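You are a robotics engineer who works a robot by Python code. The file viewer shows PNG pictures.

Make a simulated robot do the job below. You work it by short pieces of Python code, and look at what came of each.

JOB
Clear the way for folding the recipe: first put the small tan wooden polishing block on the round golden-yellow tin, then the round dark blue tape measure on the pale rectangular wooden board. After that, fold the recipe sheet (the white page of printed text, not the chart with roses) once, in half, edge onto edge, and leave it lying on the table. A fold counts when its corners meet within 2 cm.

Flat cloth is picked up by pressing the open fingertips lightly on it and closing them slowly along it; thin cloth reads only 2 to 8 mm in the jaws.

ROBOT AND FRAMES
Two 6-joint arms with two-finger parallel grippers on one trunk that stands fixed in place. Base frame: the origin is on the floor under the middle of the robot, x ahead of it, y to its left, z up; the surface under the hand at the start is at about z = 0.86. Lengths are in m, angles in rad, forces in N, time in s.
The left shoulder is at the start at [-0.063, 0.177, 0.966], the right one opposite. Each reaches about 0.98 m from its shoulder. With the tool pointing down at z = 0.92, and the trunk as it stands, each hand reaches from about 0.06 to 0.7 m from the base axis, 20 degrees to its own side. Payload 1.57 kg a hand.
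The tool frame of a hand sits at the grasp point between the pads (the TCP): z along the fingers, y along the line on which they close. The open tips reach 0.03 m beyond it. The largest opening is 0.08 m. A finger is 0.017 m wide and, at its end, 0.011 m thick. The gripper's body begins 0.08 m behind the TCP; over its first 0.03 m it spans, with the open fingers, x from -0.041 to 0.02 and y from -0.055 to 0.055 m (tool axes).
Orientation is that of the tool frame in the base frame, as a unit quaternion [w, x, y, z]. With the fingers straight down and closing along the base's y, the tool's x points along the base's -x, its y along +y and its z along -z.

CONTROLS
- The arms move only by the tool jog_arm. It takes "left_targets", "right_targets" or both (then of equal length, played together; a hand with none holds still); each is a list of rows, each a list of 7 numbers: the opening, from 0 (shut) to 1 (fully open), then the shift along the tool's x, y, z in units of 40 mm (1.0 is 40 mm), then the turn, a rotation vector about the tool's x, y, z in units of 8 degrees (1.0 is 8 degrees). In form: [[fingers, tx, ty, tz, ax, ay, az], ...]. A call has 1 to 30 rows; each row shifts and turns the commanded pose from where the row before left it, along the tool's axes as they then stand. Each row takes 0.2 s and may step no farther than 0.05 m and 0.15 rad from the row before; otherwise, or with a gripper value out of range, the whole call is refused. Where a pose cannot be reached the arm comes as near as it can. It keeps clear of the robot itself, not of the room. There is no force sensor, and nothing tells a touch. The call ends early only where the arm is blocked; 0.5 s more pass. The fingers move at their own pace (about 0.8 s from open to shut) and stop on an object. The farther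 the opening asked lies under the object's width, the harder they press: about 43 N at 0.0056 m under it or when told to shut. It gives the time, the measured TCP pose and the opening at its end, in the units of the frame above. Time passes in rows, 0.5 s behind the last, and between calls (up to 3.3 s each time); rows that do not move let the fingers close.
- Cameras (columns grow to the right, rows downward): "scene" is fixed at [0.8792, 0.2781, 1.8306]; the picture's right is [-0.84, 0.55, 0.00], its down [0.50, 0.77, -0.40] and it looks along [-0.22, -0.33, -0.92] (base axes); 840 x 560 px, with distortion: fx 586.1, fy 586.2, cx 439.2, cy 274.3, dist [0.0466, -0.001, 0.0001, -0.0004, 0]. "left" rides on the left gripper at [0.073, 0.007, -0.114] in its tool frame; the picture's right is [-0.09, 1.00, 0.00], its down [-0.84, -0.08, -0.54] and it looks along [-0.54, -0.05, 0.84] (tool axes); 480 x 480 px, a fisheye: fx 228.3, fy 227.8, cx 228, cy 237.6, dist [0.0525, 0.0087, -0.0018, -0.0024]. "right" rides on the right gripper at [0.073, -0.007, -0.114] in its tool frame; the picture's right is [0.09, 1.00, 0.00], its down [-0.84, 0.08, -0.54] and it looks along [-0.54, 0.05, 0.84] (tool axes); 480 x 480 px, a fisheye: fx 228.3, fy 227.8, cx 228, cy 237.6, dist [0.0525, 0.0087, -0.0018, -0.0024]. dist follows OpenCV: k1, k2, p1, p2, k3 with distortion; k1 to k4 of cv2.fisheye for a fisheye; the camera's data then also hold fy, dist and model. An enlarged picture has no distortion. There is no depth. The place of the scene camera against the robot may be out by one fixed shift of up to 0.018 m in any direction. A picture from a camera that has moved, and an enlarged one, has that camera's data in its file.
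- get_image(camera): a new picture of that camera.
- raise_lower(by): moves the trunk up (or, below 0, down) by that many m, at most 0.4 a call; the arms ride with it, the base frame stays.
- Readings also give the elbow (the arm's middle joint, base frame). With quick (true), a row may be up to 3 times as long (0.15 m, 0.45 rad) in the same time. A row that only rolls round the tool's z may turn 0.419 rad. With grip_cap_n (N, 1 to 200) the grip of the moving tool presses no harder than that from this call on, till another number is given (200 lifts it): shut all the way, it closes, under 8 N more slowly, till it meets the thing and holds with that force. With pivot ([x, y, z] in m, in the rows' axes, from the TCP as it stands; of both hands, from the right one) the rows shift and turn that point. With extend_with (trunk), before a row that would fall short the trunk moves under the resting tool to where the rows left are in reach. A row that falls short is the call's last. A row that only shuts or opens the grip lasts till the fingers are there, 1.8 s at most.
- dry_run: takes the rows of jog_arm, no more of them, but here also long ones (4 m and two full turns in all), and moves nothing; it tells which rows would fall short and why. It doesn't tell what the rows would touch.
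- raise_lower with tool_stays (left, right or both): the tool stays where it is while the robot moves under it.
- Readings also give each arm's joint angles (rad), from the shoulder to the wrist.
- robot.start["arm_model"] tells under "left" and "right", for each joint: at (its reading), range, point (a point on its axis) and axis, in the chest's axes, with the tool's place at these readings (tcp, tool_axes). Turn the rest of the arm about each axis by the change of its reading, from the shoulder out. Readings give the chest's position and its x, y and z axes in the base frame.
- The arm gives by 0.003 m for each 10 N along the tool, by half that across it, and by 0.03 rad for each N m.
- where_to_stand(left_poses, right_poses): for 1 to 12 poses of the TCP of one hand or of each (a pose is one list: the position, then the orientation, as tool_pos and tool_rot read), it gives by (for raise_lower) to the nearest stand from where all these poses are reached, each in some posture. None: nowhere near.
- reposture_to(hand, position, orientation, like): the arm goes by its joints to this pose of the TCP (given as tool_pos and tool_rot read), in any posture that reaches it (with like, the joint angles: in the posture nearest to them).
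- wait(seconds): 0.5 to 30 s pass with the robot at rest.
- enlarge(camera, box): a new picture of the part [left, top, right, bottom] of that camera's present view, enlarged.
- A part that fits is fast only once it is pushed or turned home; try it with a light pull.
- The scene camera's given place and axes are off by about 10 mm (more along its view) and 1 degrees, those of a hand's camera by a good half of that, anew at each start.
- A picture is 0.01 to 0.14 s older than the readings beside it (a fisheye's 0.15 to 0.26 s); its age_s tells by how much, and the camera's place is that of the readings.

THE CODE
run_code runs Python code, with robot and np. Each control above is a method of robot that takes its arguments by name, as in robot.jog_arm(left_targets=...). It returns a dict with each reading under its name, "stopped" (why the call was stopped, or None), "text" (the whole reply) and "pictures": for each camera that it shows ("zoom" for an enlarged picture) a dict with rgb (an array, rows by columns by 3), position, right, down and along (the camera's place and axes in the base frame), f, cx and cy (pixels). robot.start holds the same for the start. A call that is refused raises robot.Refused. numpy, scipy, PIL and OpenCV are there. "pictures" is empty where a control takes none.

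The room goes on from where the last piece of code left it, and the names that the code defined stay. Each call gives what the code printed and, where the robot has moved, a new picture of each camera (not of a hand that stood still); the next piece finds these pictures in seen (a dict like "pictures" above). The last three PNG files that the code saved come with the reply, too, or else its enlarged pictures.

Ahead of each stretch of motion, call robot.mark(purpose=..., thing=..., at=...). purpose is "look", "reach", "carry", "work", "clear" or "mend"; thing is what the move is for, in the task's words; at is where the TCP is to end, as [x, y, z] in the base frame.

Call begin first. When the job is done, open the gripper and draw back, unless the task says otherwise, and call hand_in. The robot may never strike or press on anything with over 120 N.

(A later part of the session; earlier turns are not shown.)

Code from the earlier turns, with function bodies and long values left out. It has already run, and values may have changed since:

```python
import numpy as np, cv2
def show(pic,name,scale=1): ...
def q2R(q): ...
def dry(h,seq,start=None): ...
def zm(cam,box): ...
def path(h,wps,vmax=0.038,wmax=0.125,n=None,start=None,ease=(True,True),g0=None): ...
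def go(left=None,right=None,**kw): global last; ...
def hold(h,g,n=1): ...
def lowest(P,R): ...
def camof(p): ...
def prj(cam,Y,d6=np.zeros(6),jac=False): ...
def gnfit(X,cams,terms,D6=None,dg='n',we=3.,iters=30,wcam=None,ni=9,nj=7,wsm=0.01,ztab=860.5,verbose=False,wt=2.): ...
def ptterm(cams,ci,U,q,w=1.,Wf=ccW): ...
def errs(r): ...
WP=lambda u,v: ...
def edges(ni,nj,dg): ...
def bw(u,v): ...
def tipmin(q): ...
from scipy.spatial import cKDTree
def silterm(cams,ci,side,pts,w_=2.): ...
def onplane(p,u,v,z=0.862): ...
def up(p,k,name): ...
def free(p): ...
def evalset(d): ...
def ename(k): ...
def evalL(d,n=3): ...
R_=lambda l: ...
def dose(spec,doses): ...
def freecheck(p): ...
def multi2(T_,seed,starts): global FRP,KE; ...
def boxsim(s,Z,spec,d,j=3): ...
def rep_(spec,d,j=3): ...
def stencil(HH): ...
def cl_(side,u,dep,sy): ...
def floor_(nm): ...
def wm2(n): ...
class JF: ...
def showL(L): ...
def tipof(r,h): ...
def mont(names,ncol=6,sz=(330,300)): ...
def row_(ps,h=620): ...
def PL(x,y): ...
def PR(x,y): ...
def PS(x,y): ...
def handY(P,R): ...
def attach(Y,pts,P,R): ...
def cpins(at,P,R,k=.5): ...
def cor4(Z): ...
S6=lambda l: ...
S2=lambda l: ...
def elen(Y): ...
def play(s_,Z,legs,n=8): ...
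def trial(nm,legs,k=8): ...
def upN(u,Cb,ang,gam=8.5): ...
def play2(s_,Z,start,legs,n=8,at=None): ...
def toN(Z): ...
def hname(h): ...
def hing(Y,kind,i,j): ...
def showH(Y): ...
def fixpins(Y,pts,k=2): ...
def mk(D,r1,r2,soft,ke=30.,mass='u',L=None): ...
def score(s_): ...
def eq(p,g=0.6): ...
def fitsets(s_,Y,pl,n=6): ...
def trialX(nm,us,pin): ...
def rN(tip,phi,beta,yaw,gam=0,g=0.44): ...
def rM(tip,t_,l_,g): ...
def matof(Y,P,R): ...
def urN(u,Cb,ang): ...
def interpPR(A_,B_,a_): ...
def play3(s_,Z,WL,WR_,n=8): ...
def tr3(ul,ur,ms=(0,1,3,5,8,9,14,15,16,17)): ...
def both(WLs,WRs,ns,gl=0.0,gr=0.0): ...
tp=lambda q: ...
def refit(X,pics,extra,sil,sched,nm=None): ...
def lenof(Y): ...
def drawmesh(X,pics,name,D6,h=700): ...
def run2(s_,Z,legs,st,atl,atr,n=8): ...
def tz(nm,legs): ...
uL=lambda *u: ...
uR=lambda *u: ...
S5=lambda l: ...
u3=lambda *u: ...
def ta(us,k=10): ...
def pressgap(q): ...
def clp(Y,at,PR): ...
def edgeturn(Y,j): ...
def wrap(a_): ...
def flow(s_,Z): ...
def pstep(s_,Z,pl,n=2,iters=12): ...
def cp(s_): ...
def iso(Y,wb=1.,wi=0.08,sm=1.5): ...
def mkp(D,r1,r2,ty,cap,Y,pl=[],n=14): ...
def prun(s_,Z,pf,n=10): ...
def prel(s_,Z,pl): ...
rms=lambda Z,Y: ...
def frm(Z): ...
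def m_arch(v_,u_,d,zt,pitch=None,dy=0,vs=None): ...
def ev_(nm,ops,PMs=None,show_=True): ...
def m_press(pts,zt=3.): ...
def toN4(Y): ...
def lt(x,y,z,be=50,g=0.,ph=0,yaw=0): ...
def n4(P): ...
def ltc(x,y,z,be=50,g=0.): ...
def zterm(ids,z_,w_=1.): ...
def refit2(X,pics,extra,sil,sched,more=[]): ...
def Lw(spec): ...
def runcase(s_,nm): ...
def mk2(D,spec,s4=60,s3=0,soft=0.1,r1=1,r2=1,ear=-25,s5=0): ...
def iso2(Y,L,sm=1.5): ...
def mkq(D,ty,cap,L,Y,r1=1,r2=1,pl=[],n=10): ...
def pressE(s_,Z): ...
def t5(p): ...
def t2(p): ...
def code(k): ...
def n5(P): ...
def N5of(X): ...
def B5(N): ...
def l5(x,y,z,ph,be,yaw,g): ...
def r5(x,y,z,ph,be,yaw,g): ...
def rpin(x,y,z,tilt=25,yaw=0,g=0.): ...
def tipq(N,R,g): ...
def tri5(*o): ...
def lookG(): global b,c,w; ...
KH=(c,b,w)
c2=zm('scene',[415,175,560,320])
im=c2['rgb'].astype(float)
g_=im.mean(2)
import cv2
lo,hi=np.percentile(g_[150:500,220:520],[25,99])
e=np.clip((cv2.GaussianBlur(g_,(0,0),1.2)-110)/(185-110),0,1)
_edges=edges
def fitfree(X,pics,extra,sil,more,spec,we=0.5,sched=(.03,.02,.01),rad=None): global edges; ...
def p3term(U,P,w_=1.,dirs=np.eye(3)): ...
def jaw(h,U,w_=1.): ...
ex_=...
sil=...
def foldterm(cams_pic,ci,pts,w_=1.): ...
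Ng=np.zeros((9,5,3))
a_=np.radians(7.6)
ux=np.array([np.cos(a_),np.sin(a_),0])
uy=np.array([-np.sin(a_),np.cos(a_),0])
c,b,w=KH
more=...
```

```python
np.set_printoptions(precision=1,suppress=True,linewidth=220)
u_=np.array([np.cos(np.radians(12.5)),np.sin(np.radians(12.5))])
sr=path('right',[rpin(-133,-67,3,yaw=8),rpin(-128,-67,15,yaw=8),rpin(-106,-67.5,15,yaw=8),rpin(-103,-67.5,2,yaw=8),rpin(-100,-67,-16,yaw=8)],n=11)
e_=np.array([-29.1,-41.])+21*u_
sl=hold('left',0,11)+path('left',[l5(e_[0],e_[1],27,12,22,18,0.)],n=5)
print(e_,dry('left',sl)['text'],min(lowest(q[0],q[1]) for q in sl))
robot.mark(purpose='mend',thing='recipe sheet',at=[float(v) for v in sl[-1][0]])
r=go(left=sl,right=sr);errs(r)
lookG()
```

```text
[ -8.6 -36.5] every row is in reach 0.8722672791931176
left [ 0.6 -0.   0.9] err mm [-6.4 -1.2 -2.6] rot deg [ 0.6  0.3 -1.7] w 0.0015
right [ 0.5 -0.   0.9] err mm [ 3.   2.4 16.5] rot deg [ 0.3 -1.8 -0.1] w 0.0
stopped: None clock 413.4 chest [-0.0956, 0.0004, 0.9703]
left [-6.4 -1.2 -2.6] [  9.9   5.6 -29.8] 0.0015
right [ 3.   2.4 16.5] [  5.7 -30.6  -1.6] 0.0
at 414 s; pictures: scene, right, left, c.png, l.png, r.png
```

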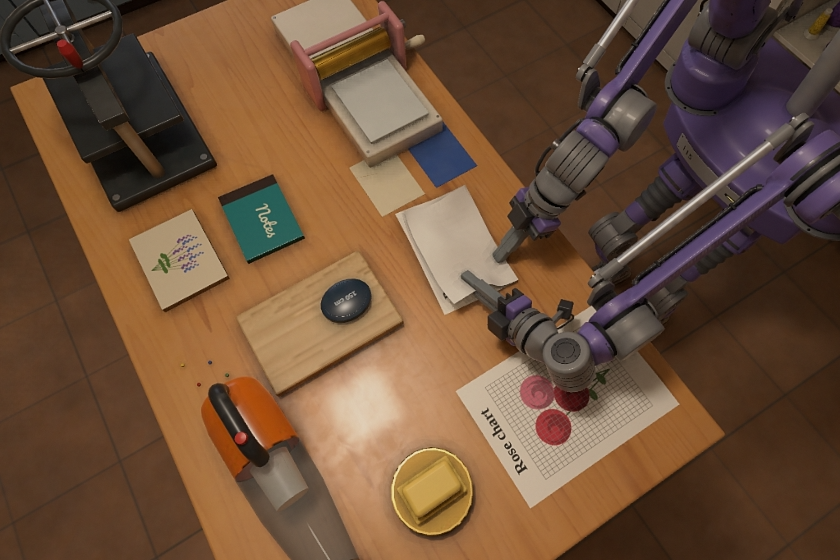

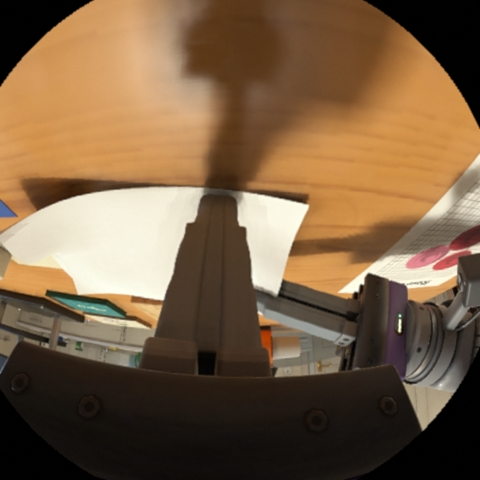

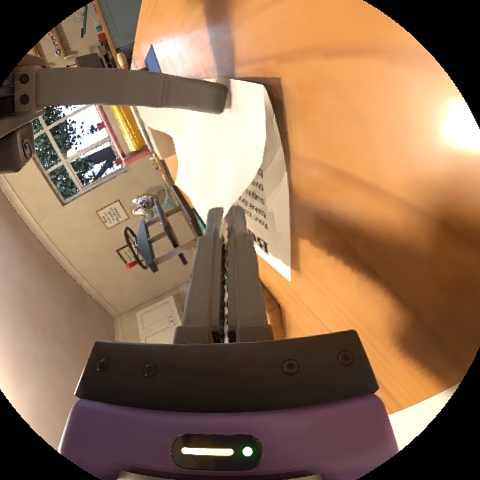

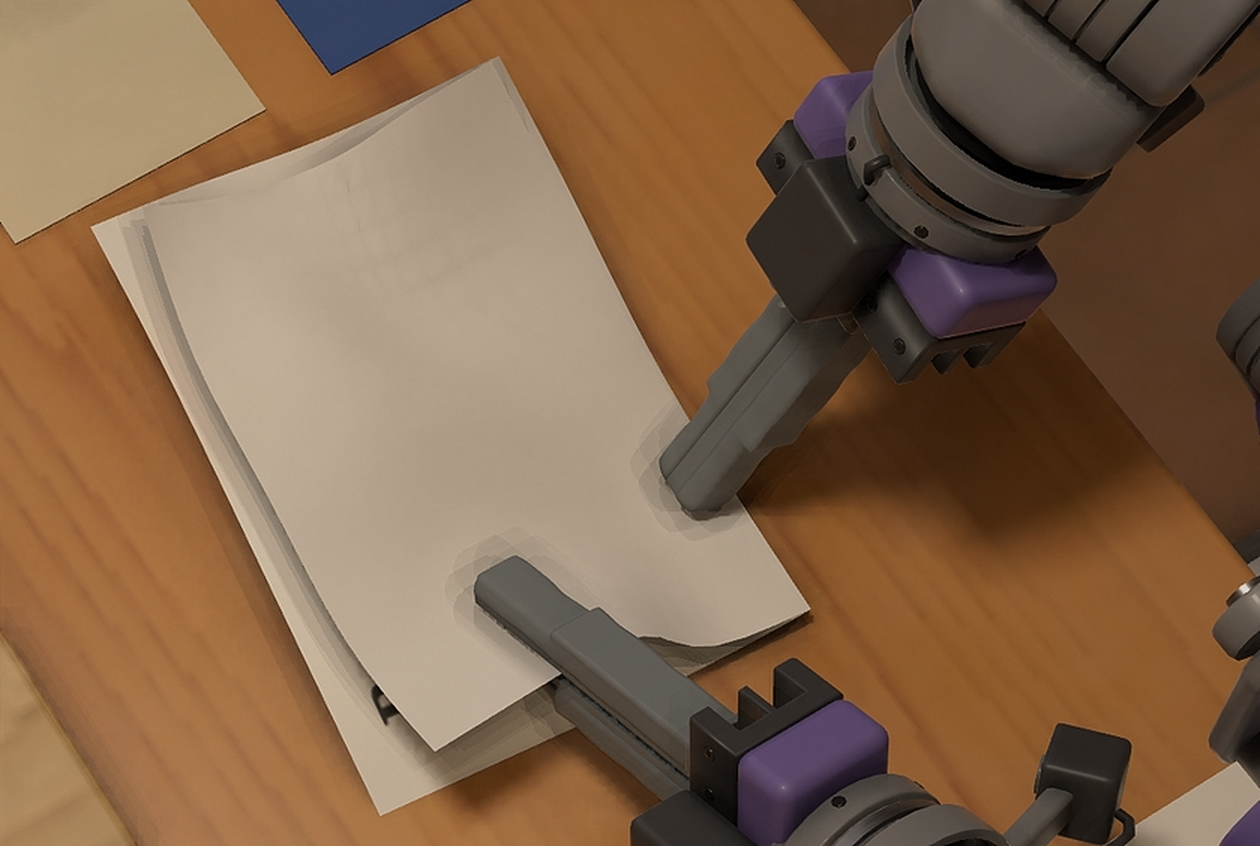

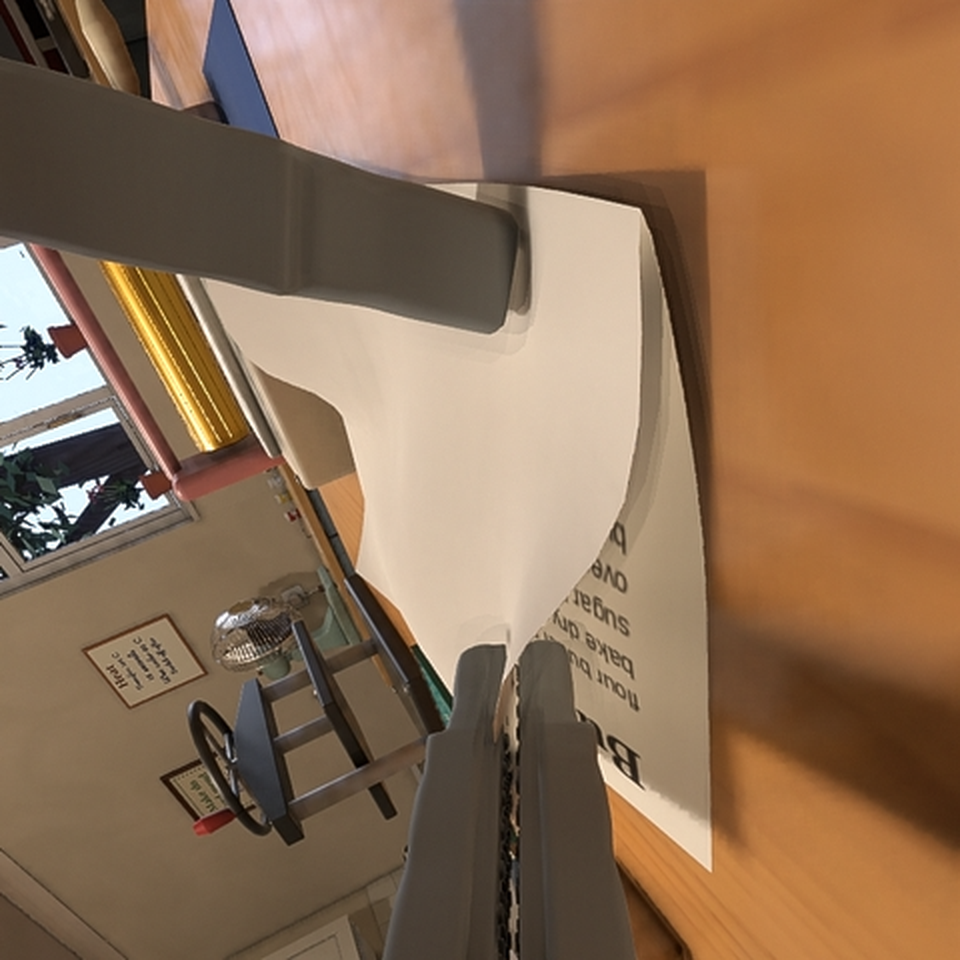

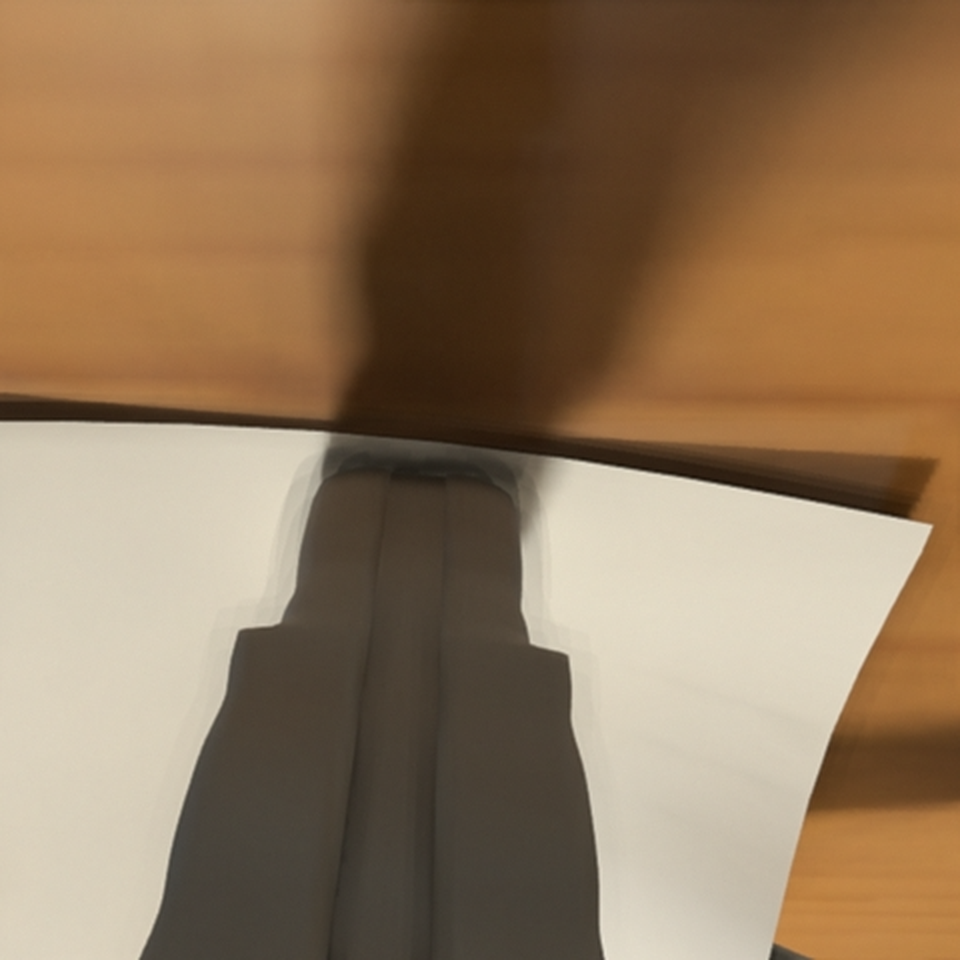

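```python
KI=(c,b,w)
b2=zm('right',[0,170,200,330]);up(b2,2,'r.png')
w2=zm('left',[130,90,250,210]);up(w2,2,'l.png')
c2=zm('scene',[390,180,490,260]);up(c2,1.5,'c.png')
print('apex c0',tri5((c,*t5((810,609))),(w,*t2((640,208))),(b,*t2((933,526)))))
print('C',tri5((c,*t5((381,815))),(w,*t2((712,871)))),n5(onplane(c,*t5((381,815)),0.861)),'D',n5(onplane(c,*t5((91,227)),0.861)))
for z_ in (0.90,0.91,0.92): print('B',n5(onplane(c,*t5((435,751)),z_)))
for h in ('left','right'):
    P=np.array(last[h+'_tool_pos']);R=q2R(last[h+'_tool_rot']);print(h,n5(P+R@[0,0,0.03]),n5(P+R@[0.0085,0,0.03]))
```

```text
apex c0 (array([-107.5,  -12.6,    7.1]), array([1.1, 0.7, 1.1]))
C (array([34.9,  5.3, -1.5]), array([0.2, 0.2])) [35.2  6.1  0. ] D [  58.4 -213.     0. ]
B [18.9  5.7 39. ]
B [20.4  9.2 49. ]
B [21.9 12.7 59. ]
left [-15.4 -39.3  24.1] [-23.4 -41.6  22.4]
right [-89.2 -62.5   4.5] [-96.8 -63.5   0.7]
at 414 s; pictures: r.png, l.png, c.png
```

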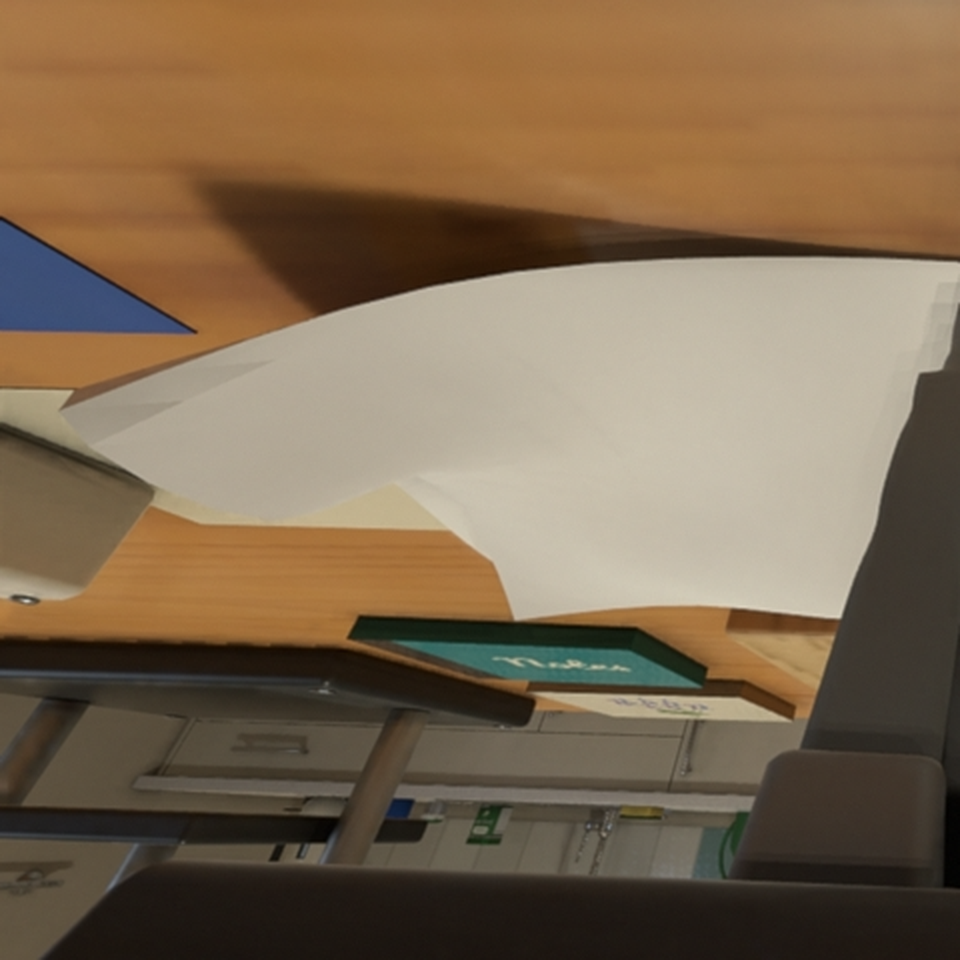

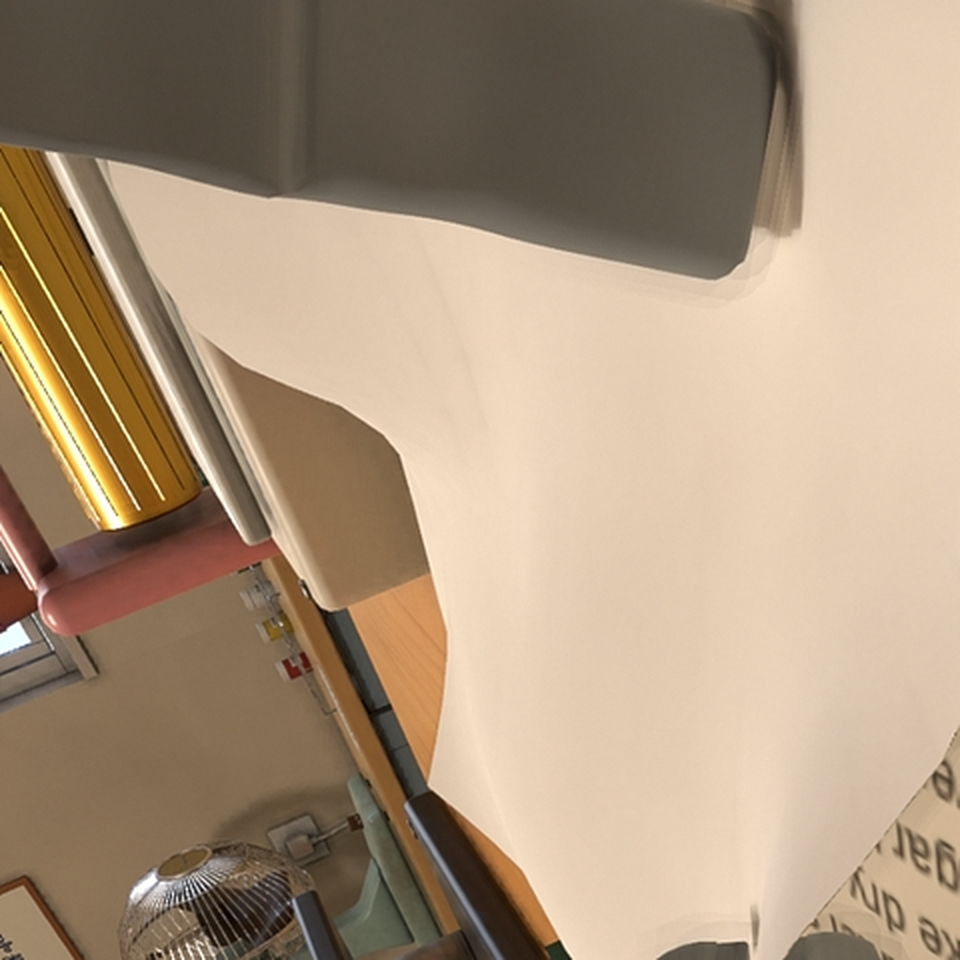

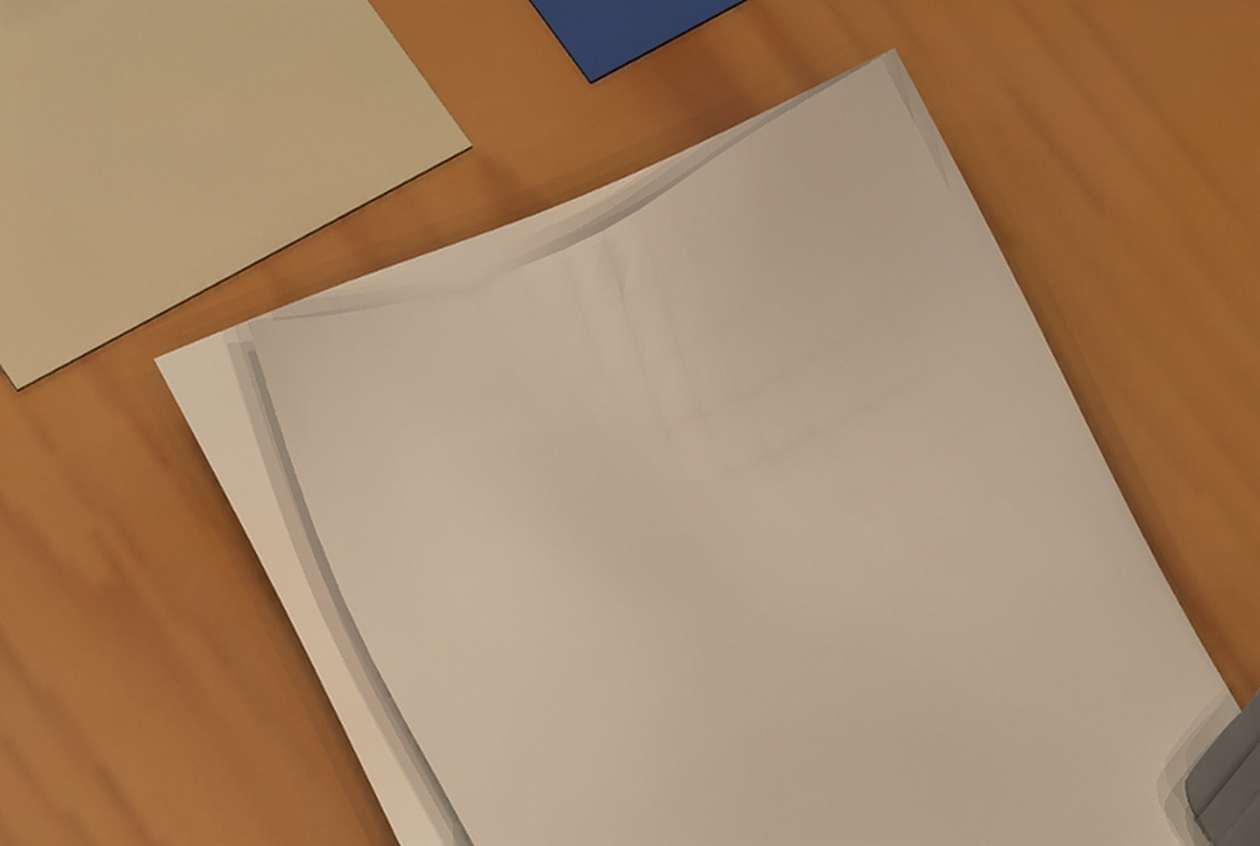

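```python
np.set_printoptions(precision=0,suppress=True,linewidth=220)
pics=[c,b,w,b2,w2,c2];KI2=tuple(pics)
def camofs(p): return camof(p)
ex_=[(0,np.array([[297,0],[0,210.],[0,0],[297,210],[148.5,0],[148.5,210]]),S5([(435,751),(91,227),(381,815),(144,206),(810,609),(498,57)]),2),
(2,np.array([[0,0.],[148.5,0]]),S2([(712,871),(640,208)]),2),(1,np.array([[148.5,0]]),S2([(933,526)]),2),
(3,np.array([[148.5,210],[297,210]]),S2([(60,410),(517,620)]),1.5),(4,np.array([[297,210]]),S2([(429,783)]),1.5)]
sil=[(5,'N',S5([(265,370),(295,470),(340,590),(400,715),(455,820)]),1.5),(0,'N',S5([(290,540),(330,615),(365,672),(400,712)]),1.5),
(0,'L',S5([(480,723),(520,700),(552,681),(645,637),(680,643),(705,647),(750,634),(785,619),(450,786),(560,733),(730,656)]),1.5),
(5,'R',S5([(320,318),(400,305),(480,288),(560,252),(630,218),(700,170),(780,118),(850,75),(200,340),(400,265),(560,205),(700,145)]),1.5),
(0,'F',S5([(150,340),(230,495),(300,640),(350,745)]),1.5),
(2,'L',S2([(640,280),(640,380),(636,450),(622,520),(595,575),(560,620),(535,648),(665,290),(690,420),(706,560),(710,720)]),1.),
(1,'L',S2([(900,590),(860,670),(825,750),(800,840),(778,930)]),1.),
(3,'R',S2([(92,447),(155,488),(220,512),(270,521),(340,503),(398,485),(445,525),(493,562),(505,592)]),1.),
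(3,'N',S2([(600,611),(700,605),(780,612),(835,617)]),1.),
(4,'R',S2([(110,170),(150,260),(195,330),(240,362),(330,398),(385,435),(415,520),(440,610),(445,680)]),1.)]
more=[jaw('left',[(247,5),(247,25),(247,42),(240,25),(254,25)]),foldterm(pics,0,S5([(775,550),(685,410),(630,320),(570,205),(530,120)])),foldterm(pics,2,S2([(600,198),(520,186),(450,183)])),foldterm(pics,1,S2([(800,499),(650,470),(500,447),(330,431),(150,423),(10,421)])),foldterm(pics,3,S2([(900,261),(750,257),(600,263),(450,281),(300,321),(150,374)])),zterm([21],862.,1.)]
Ng=N5of(XH_0).reshape(9,5,3).copy();Ng+=[9,2,0];Ng[4,:,2]=[7,1,10,30,55];Ng[3,:,2]=[1,1,4,15,30];Ng[2,:,2]=[0,0,0,4,12]
Ng[5]=[(-72,-7,7),(-67,-60,6),(-62,-112,15),(-55,-160,25),(-45,-208,42)];Ng[6,2:]=[(-30,-102,28),(-22,-152,15),(-18,-204,18)];Ng[7,2:]=[(4,-95,35),(12,-146,25),(18,-198,26)];Ng[8,2:]=[(38,-88,45),(45,-140,40),(48,-190,48)]
for nm,spec in [('0',{}),('51-5',{(26,31):-5}),('51-10',{(26,31):-10}),('41-5',{(21,26):-5}),('41-10',{(21,26):-10}),('51+3',{(26,31):3})]:
    X,D6,cs=fitfree(B5(Ng.reshape(-1,3)),pics,ex_,sil,more,spec);print(nm,cs.sum().round(1),cs.round(0),N5of(X)[[21,25,26,30,31]].ravel())
    globals()['XI_'+nm.replace('-','_').replace('+','p')]=X
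print(N5of(XI_0).reshape(9,15));showH(XI_0);np.set_printoptions(precision=1,suppress=True,linewidth=220);showL(elen(XI_0))
```

```text
0 144.9 [ 3.  1.  1.  0.  0.  1.  1.  3. 75.  0.  3.  0. 21.  0.  8.  1.  1.  0.  0.  0.  0. 13.  0.  5.  8.] [-105.  -64.    1.  -74.   -7.   10.  -69.  -59.    3.  -50.   -9.   38.  -35.  -53.   14.]
51-5 147.5 [ 3.  1.  0.  0.  0.  0.  1.  3. 76.  0.  3.  0. 21.  0.  8.  1.  1.  0.  0.  0.  0. 16.  0.  4.  8.] [-105.  -64.    1.  -74.   -7.   10.  -69.  -59.    4.  -51.   -9.   39.  -39.  -53.   14.]
51-10 149.7 [ 3.  1.  0.  0.  0.  0.  0.  3. 76.  0.  3.  0. 21.  0.  8.  1.  2.  0.  0.  0.  0. 18.  0.  5.  8.] [-105.  -64.    1.  -74.   -7.   10.  -68.  -59.    5.  -51.   -9.   39.  -42.  -53.   15.]
41-5 147.4 [ 3.  1.  0.  0.  0.  0.  1.  3. 75.  0.  3.  0. 22.  0.  8.  1.  1.  0.  0.  0.  0. 16.  0.  4.  8.] [-104.  -64.    1.  -74.   -7.   10.  -73.  -59.    5.  -50.   -9.   39.  -37.  -53.   14.]
41-10 149.6 [ 3.  1.  0.  0.  0.  0.  0.  2. 75.  0.  3.  0. 22.  0.  8.  1.  2.  0.  0.  0.  0. 19.  0.  5.  8.] [-104.  -64.    1.  -74.   -7.   10.  -76.  -59.    7.  -51.   -9.   39.  -40.  -53.   14.]
51+3 146.0 [ 3.  1.  1.  0.  0.  1.  1.  3. 75.  0.  3.  0. 21.  0.  8.  1.  1.  0.  0.  0.  0. 14.  0.  5.  7.] [-105.  -64.    1.  -74.   -7.   10.  -69.  -59.    2.  -50.   -9.   38.  -33.  -53.   14.]
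[[  35.    6.   -1.   41.  -45.    8.   48.  -96.   19.   54. -148.   22.   61. -199.   25.]
 [  -2.    2.   -1.    4.  -49.   10.   11. -100.   20.   18. -151.   28.   25. -201.   14.]
 [ -39.   -3.    0.  -32.  -54.   10.  -25. -105.   19.  -19. -156.   27.  -11. -207.   16.]
 [ -76.   -7.    1.  -68.  -59.    5.  -61. -110.   12.  -55. -161.   24.  -46. -213.   28.]
 [-112.  -13.    8. -105.  -64.    1.  -96. -116.    1.  -89. -167.   12.  -80. -208.   40.]
 [ -74.   -7.   10.  -69.  -59.    3.  -67. -108.   22.  -53. -157.   13.  -45. -196.   48.]
 [ -50.   -9.   38.  -35.  -53.   14.  -32. -101.   35.  -18. -147.   16.  -21. -197.   21.]
 [ -14.   -1.   43.   -0.  -47.   23.    4.  -94.   44.   11. -147.   39.   15. -199.   24.]
 [  21.    9.   48.   33.  -38.   34.   39.  -90.   34.   45. -142.   30.   45. -192.   39.]]
0 lat  lon [-0. -8. -5.] dia [  3.  -1.   8. -31.]
1 lat [ -2.  -3. -11.  16.] lon [  0.  -2. -24.] dia [-2. -2.  1.  6.]
2 lat [  2.  -5. -10.  -7.] lon [  5.   1. -26.] dia [-10.  -5.   9.  28.]
3 lat [ 19.   5. -13. -39.] lon [15. 14. -8.] dia [-22. -13.  -3.  54.]
4 lat [-175. -166.  164.  150.] lon [ -7.  10. -43.] dia [ -1. -39.  40. -12.]
5 lat [-49.  18. -19.   7.] lon [-51.  36. -63.] dia [42. -4. 22. 70.]
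6 lat [ 12.   7. -11. -87.] lon [-48.  48. -16.] dia [ -9.   1. -33.  40.]
7 lat [ 6. -6. 55. 22.] lon [-42.   5.  12.] dia [-11.  42.  -1. -50.]
8 lat  lon  dia 
diag dir {np.int64(-1)}
0 lat [-0.7 -0.4 -0.3 -0.1] | lon [ 0.  -0.3 -0.3 -0.2  0.5] | dia [ 0.2 -0.1  0.1  0.4]
1 lat [ 0.3 -0.1 -0.3 -0.6] | lon [ 0.3 -0.  -0.2  0.  -0.6] | dia [-0.6 -0.1 -0.  -0.3]
2 lat [-0.7 -0.2 -0.3 -0.2] | lon [ 0.1 -0.3 -0.2 -0.1  0.4] | dia [ 0.5 -0.1 -0.2 -0.3]
3 lat [ 0.7 -0.3  0.   0.5] | lon [ 0.3  0.1 -0.4 -0.6 -0.5] | dia [-1.2  0.1  0.3  1.5]
4 lat [-0.6  0.3 -0.7 -2.2] | lon [ 1.4 -0.8 -0.1  0.1  1. ] | dia [ 1.3 -0.9 -0.3 -1.4]
5 lat [-0.4 -0.  -0.6  0.4] | lon [-0.  -0.7  0.3 -0.4 -1.8] | dia [-0.5 -1.  -0.2  0.4]
6 lat [-0.1 -0.6 -0.5 -1.6] | lon [ 0.1 -0.7  0.3  0.1 -1. ] | dia [-1.3 -0.2 -1.  -2.1]
7 lat [-0.8 -0.1  0.5  1.7] | lon [-0.2 -1.  -0.1 -0.9 -2.7] | dia [ 0.5 -0.1 -0.6  0.8]
8 lat [-1.1 -0.7 -0.4 -1.1] | lon  | dia
at 414 s; pictures: none, as the robot has not moved
```

```python
np.set_printoptions(precision=1,suppress=True,linewidth=220)
q0=l5(-18,-39.5,24,10,22,17,0.)
sl=path('left',[q0],n=3)+[(q0[0],q0[1],0.3)]
sl+=path('left',[l5(-24,-15,27,6,22,16,0.3),l5(-34,22,30,2,22,14,0.3),l5(-44,50,36,0,24,10,0.3)],start=q0[:2],g0=0.3,n=9)
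sr=hold('right',0,2)+path('right',[rpin(-99,-65.5,-2,yaw=8)],n=4)
print(dry('left',sl)['text'],min(lowest(q[0],q[1]) for q in sl),min(tipmin(q) for q in sl))
robot.mark(purpose='clear',thing='recipe sheet',at=[float(v) for v in sl[-1][0]])
r=go(left=sl,right=sr);errs(r)
def lookG():
    global c,w,b
    c=zm('scene',[385,175,550,325]);w=zm('left',[140,70,340,290]);b=zm('right',[0,130,320,330])
    up(c,1.5,'c.png');up(w,2,'l.png');up(b,2,'r.png')
lookG()
```

```text
every row is in reach 0.871887357309983 0.8625227399755935
left [0.6 0.1 0.9] err mm [ 0.9 -0.3  0.6] rot deg [-0.1  0.1  0.1] w 0.0235
right [ 0.5 -0.   0.9] err mm [0.8 2.  1. ] rot deg [ 0.1  0.1 -0.2] w 0.0
stopped: None clock 417.3 chest [-0.0928, 0.0005, 0.9697]
left [ 0.9 -0.3  0.6] [-1.3  2.4  1.5] 0.0235
right [0.8 2.  1. ] [ 1.4  2.2 -2.9] 0.0
at 417 s; pictures: scene, left, c.png, l.png, r.png
```

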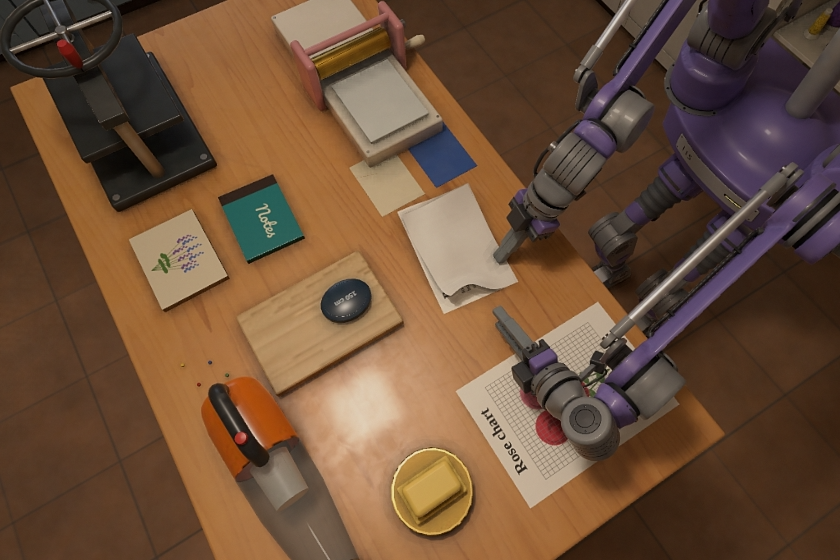

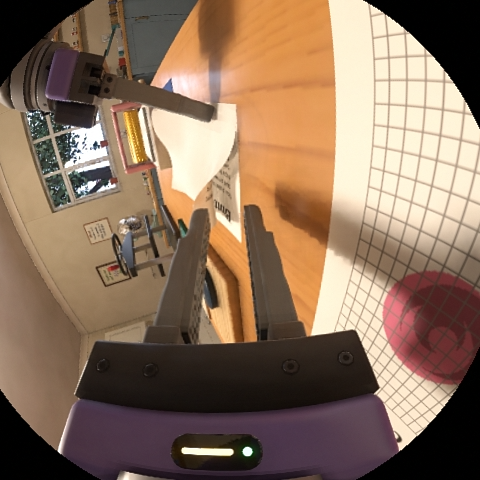

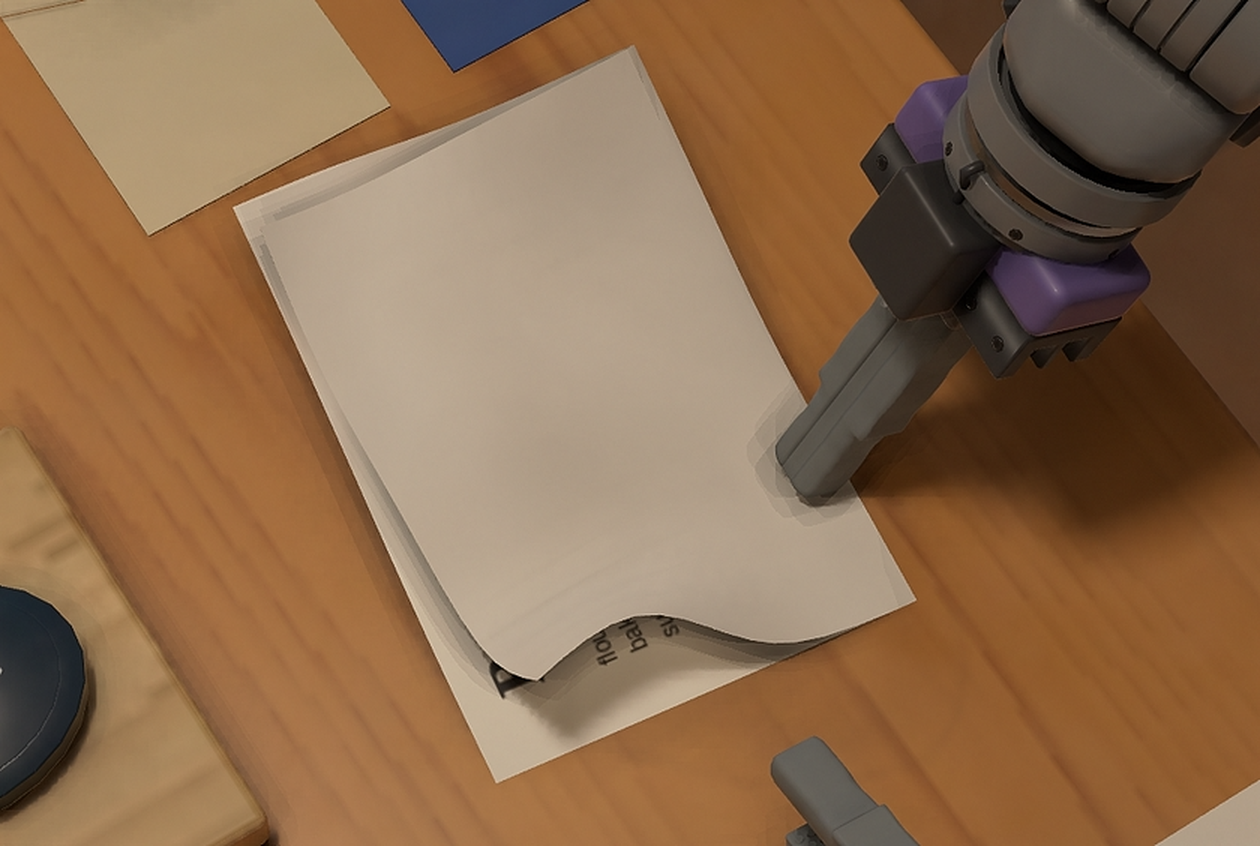

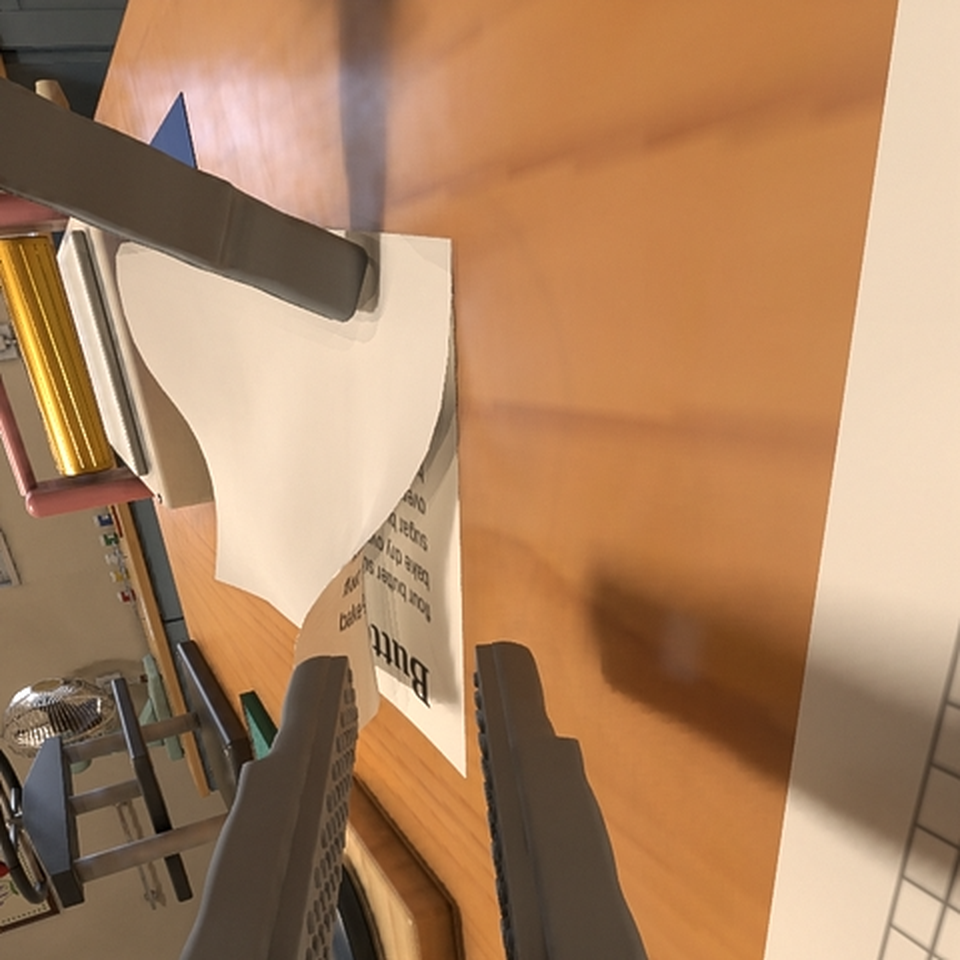

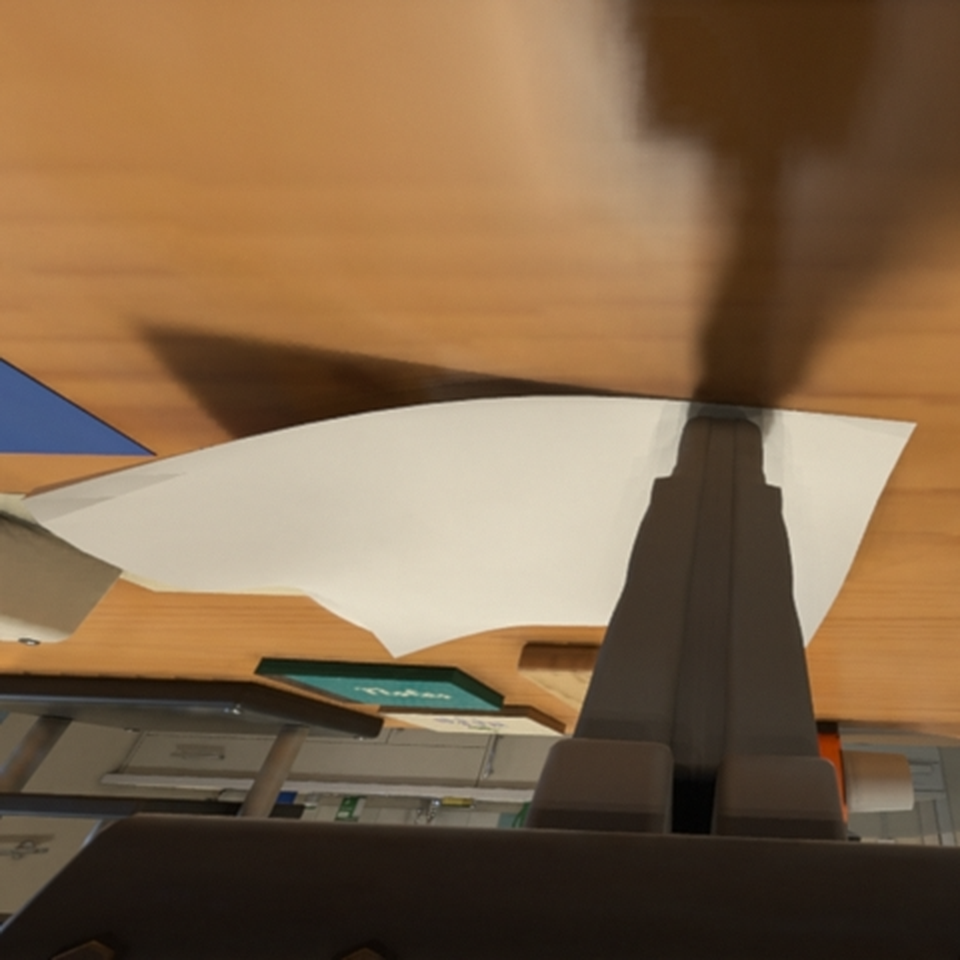

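```python
np.set_printoptions(precision=0,suppress=True,linewidth=220)
KJ=(c,b,w);pics=[c,b,w]
print('A',tri5((c,*t5((272,222))),(w,*t2((216,578))),(b,*t2((394,657)))),'fold R',tri5((c,*t5((635,46))),(b,*t2((25,497)))),'apexL',tri5((c,*t5((916,601))),(w,*t2((451,238))),(b,*t2((916,424)))))
ex_=[(0,np.array([[297,0],[0,210.],[0,0],[297,210],[148.5,0],[148.5,210]]),S5([(540,680),(233,207),(496,782),(272,222),(916,601),(635,46)]),2),
(2,np.array([[0,0.],[148.5,0],[297,210]]),S2([(465,777),(451,238),(216,578)]),2),(1,np.array([[148.5,0],[148.5,210],[297,210]]),S2([(916,424),(25,497),(394,657)]),2)]
def part(pics,ci,U0,U1,pts,w_=1.):
    cams=[camof(p) for p in pics];tt=np.linspace(0,1,160);U=np.array(U0)+tt[:,None]*(np.array(U1,float)-U0);Wall=WP(U[:,0],U[:,1]);pts=np.array(pts,float)
    def t(X,D6):
        qq,JY,Jc,z=prj(cams[ci],Wall@X,D6[ci],True);i=np.clip(cKDTree(qq).query(pts)[1],1,158);tg=qq[i+1]-qq[i-1];tg/=np.linalg.norm(tg,axis=1)[:,None]+1e-9;n=np.c_[-tg[:,1],tg[:,0]]*(w_*z[i]/cams[ci]['f'])[:,None]
        return ((qq[i]-pts)*n).sum(1),Wall[i],np.einsum('na,nad->nd',n,JY[i]),ci,np.einsum('na,nad->nd',n,Jc[i])
    return t
SEG={'Lu':((148.5,0),(297,0)),'Ll':((0,0),(148.5,0)),'Ru':((148.5,210),(297,210)),'Rl':((0,210),(148.5,210)),'N':((297,0),(297,210)),'F':((0,0),(0,210)),'V':((148.5,0),(148.5,210))}
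def parts(pics,L): return [part(pics,ci,*SEG[s_],p_,w_) for ci,s_,p_,w_ in L]
PL_=[(0,'N',S5([(290,280),(320,365),(352,435),(400,520),(450,600),(478,643),(505,669)]),1.5),
(0,'Lu',S5([(570,654),(600,630),(630,617),(660,615),(700,624),(745,637),(785,643),(830,634),(875,617)]),2),
(0,'Ll',S5([(560,755),(660,712),(760,669)]),1.5),(0,'F',S5([(270,290),(330,420),(400,572),(460,702)]),1.5),
(0,'Ru',S5([(330,198),(400,166),(470,130),(540,95)]),1),(0,'Rl',S5([(300,180),(400,143),(480,112)]),1.5),
(0,'V',S5([(885,545),(855,490),(800,392),(750,295),(705,200),(665,110)]),1.5),
(2,'Lu',S2([(449,300),(445,370),(432,440),(405,500),(370,540),(335,575),(305,615),(297,650)]),1.5),(2,'Ll',S2([(456,350),(460,500),(463,650)]),1.5),
(2,'Ru',S2([(216,520),(208,460),(180,415),(145,365),(125,310)]),1),(2,'N',S2([(250,593),(290,617)]),1),
(1,'V',S2([(830,415),(680,401),(560,396),(440,402),(320,421),(200,446),(100,475)]),1),(1,'Lu',S2([(885,480),(860,530),(835,590),(808,640)]),1),
(1,'Ru',S2([(60,540),(122,572),(300,595),(345,615),(375,633)]),.7),(1,'N',S2([(450,640),(510,628),(600,625)]),.7)]
more=parts(pics,PL_)+[zterm([21,16,0,5,10,15],861.,1.)]
Ng=N5of(XI_0).reshape(9,5,3).copy();Ng[:3,:,2]=[[0,0,0,3,12],[0,0,0,3,12],[0,0,0,6,18]];Ng[3,:,2]=[0,0,3,12,30];Ng[4,:,2]=[1,1,5,20,45];Ng[5,:,2]=[5,3,12,22,40];Ng[6,:,2]=[35,5,15,15,28];Ng[7,:,2]=[50,5,15,15,22];Ng[8,:,2]=[40,5,15,15,30]
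Ng[6:,0,1]-=18
res={}
for nm,spec in [('0',{}),('51-5',{(26,31):-5}),('51-10',{(26,31):-10}),('51-15',{(26,31):-15}),('41-10',{(21,26):-10}),('61-10',{(31,36):-10})]:
    X,D6,cs=fitfree(B5(Ng.reshape(-1,3)),pics,ex_,[],more,spec);print(nm,cs.sum().round(1),cs.round(0));res[nm]=X
print(N5of(res['0']).reshape(9,15));showH(res['0']);np.set_printoptions(precision=1,suppress=True,linewidth=220);showL(elen(res['0']))
```

```text
A (array([  49., -184.,   38.]), array([2., 2., 1.])) fold R (array([ -83., -206.,   43.]), array([1., 1.])) apexL (array([-108.,  -12.,   -1.]), array([1., 0., 1.]))
0 64.6 [ 8.  7.  1.  2.  2.  0.  0.  0.  0.  0.  5.  0.  3.  0.  1.  1.  2.  0.  0. 17.  0.  5. 10.]
51-5 57.3 [ 8.  7.  1.  1.  3.  0.  0.  0.  0.  0.  4.  0.  3.  0.  1.  1.  2.  0.  0. 10.  0.  5. 10.]
51-10 55.3 [ 8.  6.  1.  1.  3.  0.  0.  0.  0.  0.  4.  0.  3.  0.  1.  1.  2.  0.  0.  8.  0.  5. 10.]
51-15 56.8 [ 8.  6.  1.  1.  3.  0.  0.  0.  0.  1.  4.  0.  3.  0.  0.  2.  2.  0.  0.  9.  0.  5. 10.]
41-10 55.6 [ 8.  7.  1.  1.  3.  0.  0.  0.  0.  0.  4.  0.  3.  0.  0.  1.  2.  0.  0.  9.  0.  5. 10.]
61-10 56.0 [ 8.  7.  1.  1.  3.  0.  0.  0.  0.  0.  4.  0.  3.  0.  1.  1.  2.  0.  0.  9.  0.  5. 10.]
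[[  36.    3.   -0.   41.  -49.   -0.   46. -100.    8.   51. -152.   15.   56. -203.   24.]
 [  -1.    0.   -0.    4.  -52.    1.    9. -104.    7.   15. -155.   15.   20. -206.   25.]
 [ -38.   -4.   -0.  -33.  -56.    1.  -27. -107.    7.  -22. -159.   15.  -17. -210.   23.]
 [ -75.   -7.   -0.  -70.  -60.    0.  -64. -111.    4.  -58. -161.   22.  -54. -213.   26.]
 [-112.  -12.    0. -107.  -64.    0. -100. -116.    2.  -95. -164.   19.  -86. -208.   43.]
 [ -74.   -8.    2.  -73.  -60.   -1.  -68. -108.   20.  -58. -159.   14.  -52. -196.   51.]
 [ -44.  -10.   23.  -39.  -56.   -1.  -30. -102.   21.  -22. -153.   13.  -19. -199.   35.]
 [ -16.  -20.   45.   -6.  -45.    0.    4.  -95.    9.   11. -143.   27.   16. -194.   29.]
 [  19.   -7.   46.   27.  -36.    4.   39.  -86.   17.   47. -137.   18.   49. -184.   38.]]
0 lat  lon [8. 1. 1.] dia [ 3. -6.  1.  3.]
1 lat [-3.  1. -0. -1.] lon [5. 2. 2.] dia [-1.  0.  1. -4.]
2 lat [ 1. -0. -4. 14.] lon [  6.   4. -11.] dia [-1. -3. 19. -8.]
3 lat [  2.   4. -15. -10.] lon [  5.  18. -14.] dia [-1. -5. -1. 44.]
4 lat [ 177. -175.  155.  154.] lon [ -5.   3. -35.] dia [  5. -37.  44. -26.]
5 lat [-36.  29.  -8.  16.] lon [-50.  31. -52.] dia [43. -3.  4. 36.]
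6 lat [-44.  -4.  18. -52.] lon [-84.  18.  -5.] dia [ 60.  28. -51.  40.]
7 lat [  1. -26.   9.   4.] lon [-64.  -8.  -0.] dia [ -9.  -7.  33. -38.]
8 lat  lon  dia 
diag dir {np.int64(-1)}
0 lat [-0.4 -0.3 -0.2 -0.2] | lon [ 0.3 -0.2 -0.3 -0.2 -0.2] | dia [-0.1 -0.2 -0.1 -0.3]
1 lat [-0.1 -0.3 -0.2 -0.1] | lon [ 0.3 -0.1 -0.3 -0.3 -0.2] | dia [-0.4 -0.1 -0.2 -0.3]
2 lat [-0.5 -0.3 -0.2 -0.3] | lon [ 0.3 -0.2 -0.4 -0.3 -0.3] | dia [ 0.2 -0.1 -0.4 -0. ]
3 lat [ 0.1 -0.1  0.  -0.1] | lon [ 0.3  0.2 -0.5 -0.1 -0.1] | dia [-0.3 -0.2 -0.2 -0.5]
4 lat [-0.2  0.2 -1.2 -1.9] | lon [ 1.3 -2.8  0.7 -0.1 -0.2] | dia [ 0.4 -1.9 -1.5 -0.9]
5 lat [-0.3 -0.5 -0.4  0.1] | lon [-0.8 -2.9  0.6 -0.5 -0.7] | dia [-2.3 -1.4 -0.3  0.3]
6 lat [-0.8 -1.3 -0.4 -1.3] | lon [ 0.3 -2.8  0.1  0.1 -1.2] | dia [-2.   0.7 -0.8 -0. ]
7 lat [-0.6 -0.8 -0.9 -0.7] | lon [ 0.4 -2.5  0.1 -0.1 -1.6] | dia [ 0.2 -0.9  0.1  1.3]
8 lat [-1.3  0.1 -0.4 -1.3] | lon  | dia
at 417 s; pictures: none, as the robot has not moved
```

```python
np.set_printoptions(precision=1,suppress=True,linewidth=220)
for nm in ('0','51-10','41-10'): print(nm,N5of(res[nm]).reshape(9,5,3)[5:,:2].reshape(4,6).ravel())
print(n5(onplane(c,*t5((540,680)),0.895)),n5(onplane(c,*t5((540,680)),0.907)),n5(onplane(c,*t5((540,680)),0.915)))
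w3=zm('left',[190,170,280,280]);up(w3,2,'l.png')
WL=[l5(-26,30,62,0,38,14,0.32),l5(-8,0,54,3,46,17,0.32),l5(0,-22,32,3,47,17,0.30),l5(3,-33,18,3,47,17,0.22)]
sl=path('left',WL,vmax=0.012,wmax=0.1)
print(len(sl),dry('left',sl)['text'],min(tipmin(q) for q in sl))
```

```text
0 [-74.3  -8.1   2.3 -72.6 -60.2  -0.6 -44.3 -10.1  22.6 -38.6 -56.   -0.7 -15.8 -19.9  44.7  -6.1 -45.    0.3  19.5  -7.2  45.8  27.2 -36.2   4.3]
51-10 [-74.6  -8.2   2.1 -70.5 -60.8  -0.5 -44.5  -9.8  22.5 -44.3 -55.6  -0.6 -16.2 -20.1  44.4  -9.1 -46.5  -0.3  19.1  -8.3  42.6  26.1 -37.2  -0.1]
41-10 [-74.4  -8.1   2.3 -80.  -58.7   5.3 -44.4 -10.1  22.4 -44.  -55.8  -0.6 -16.2 -20.1  44.4  -8.9 -46.5  -0.2  19.1  -8.3  42.8  26.2 -37.2   0.1]
[ 17.3 -11.3  34. ] [19.1 -6.9 46. ] [20.3 -4.  54. ]
14 every row is in reach 0.8650700830126856
at 417 s; pictures: scene, l.png
```

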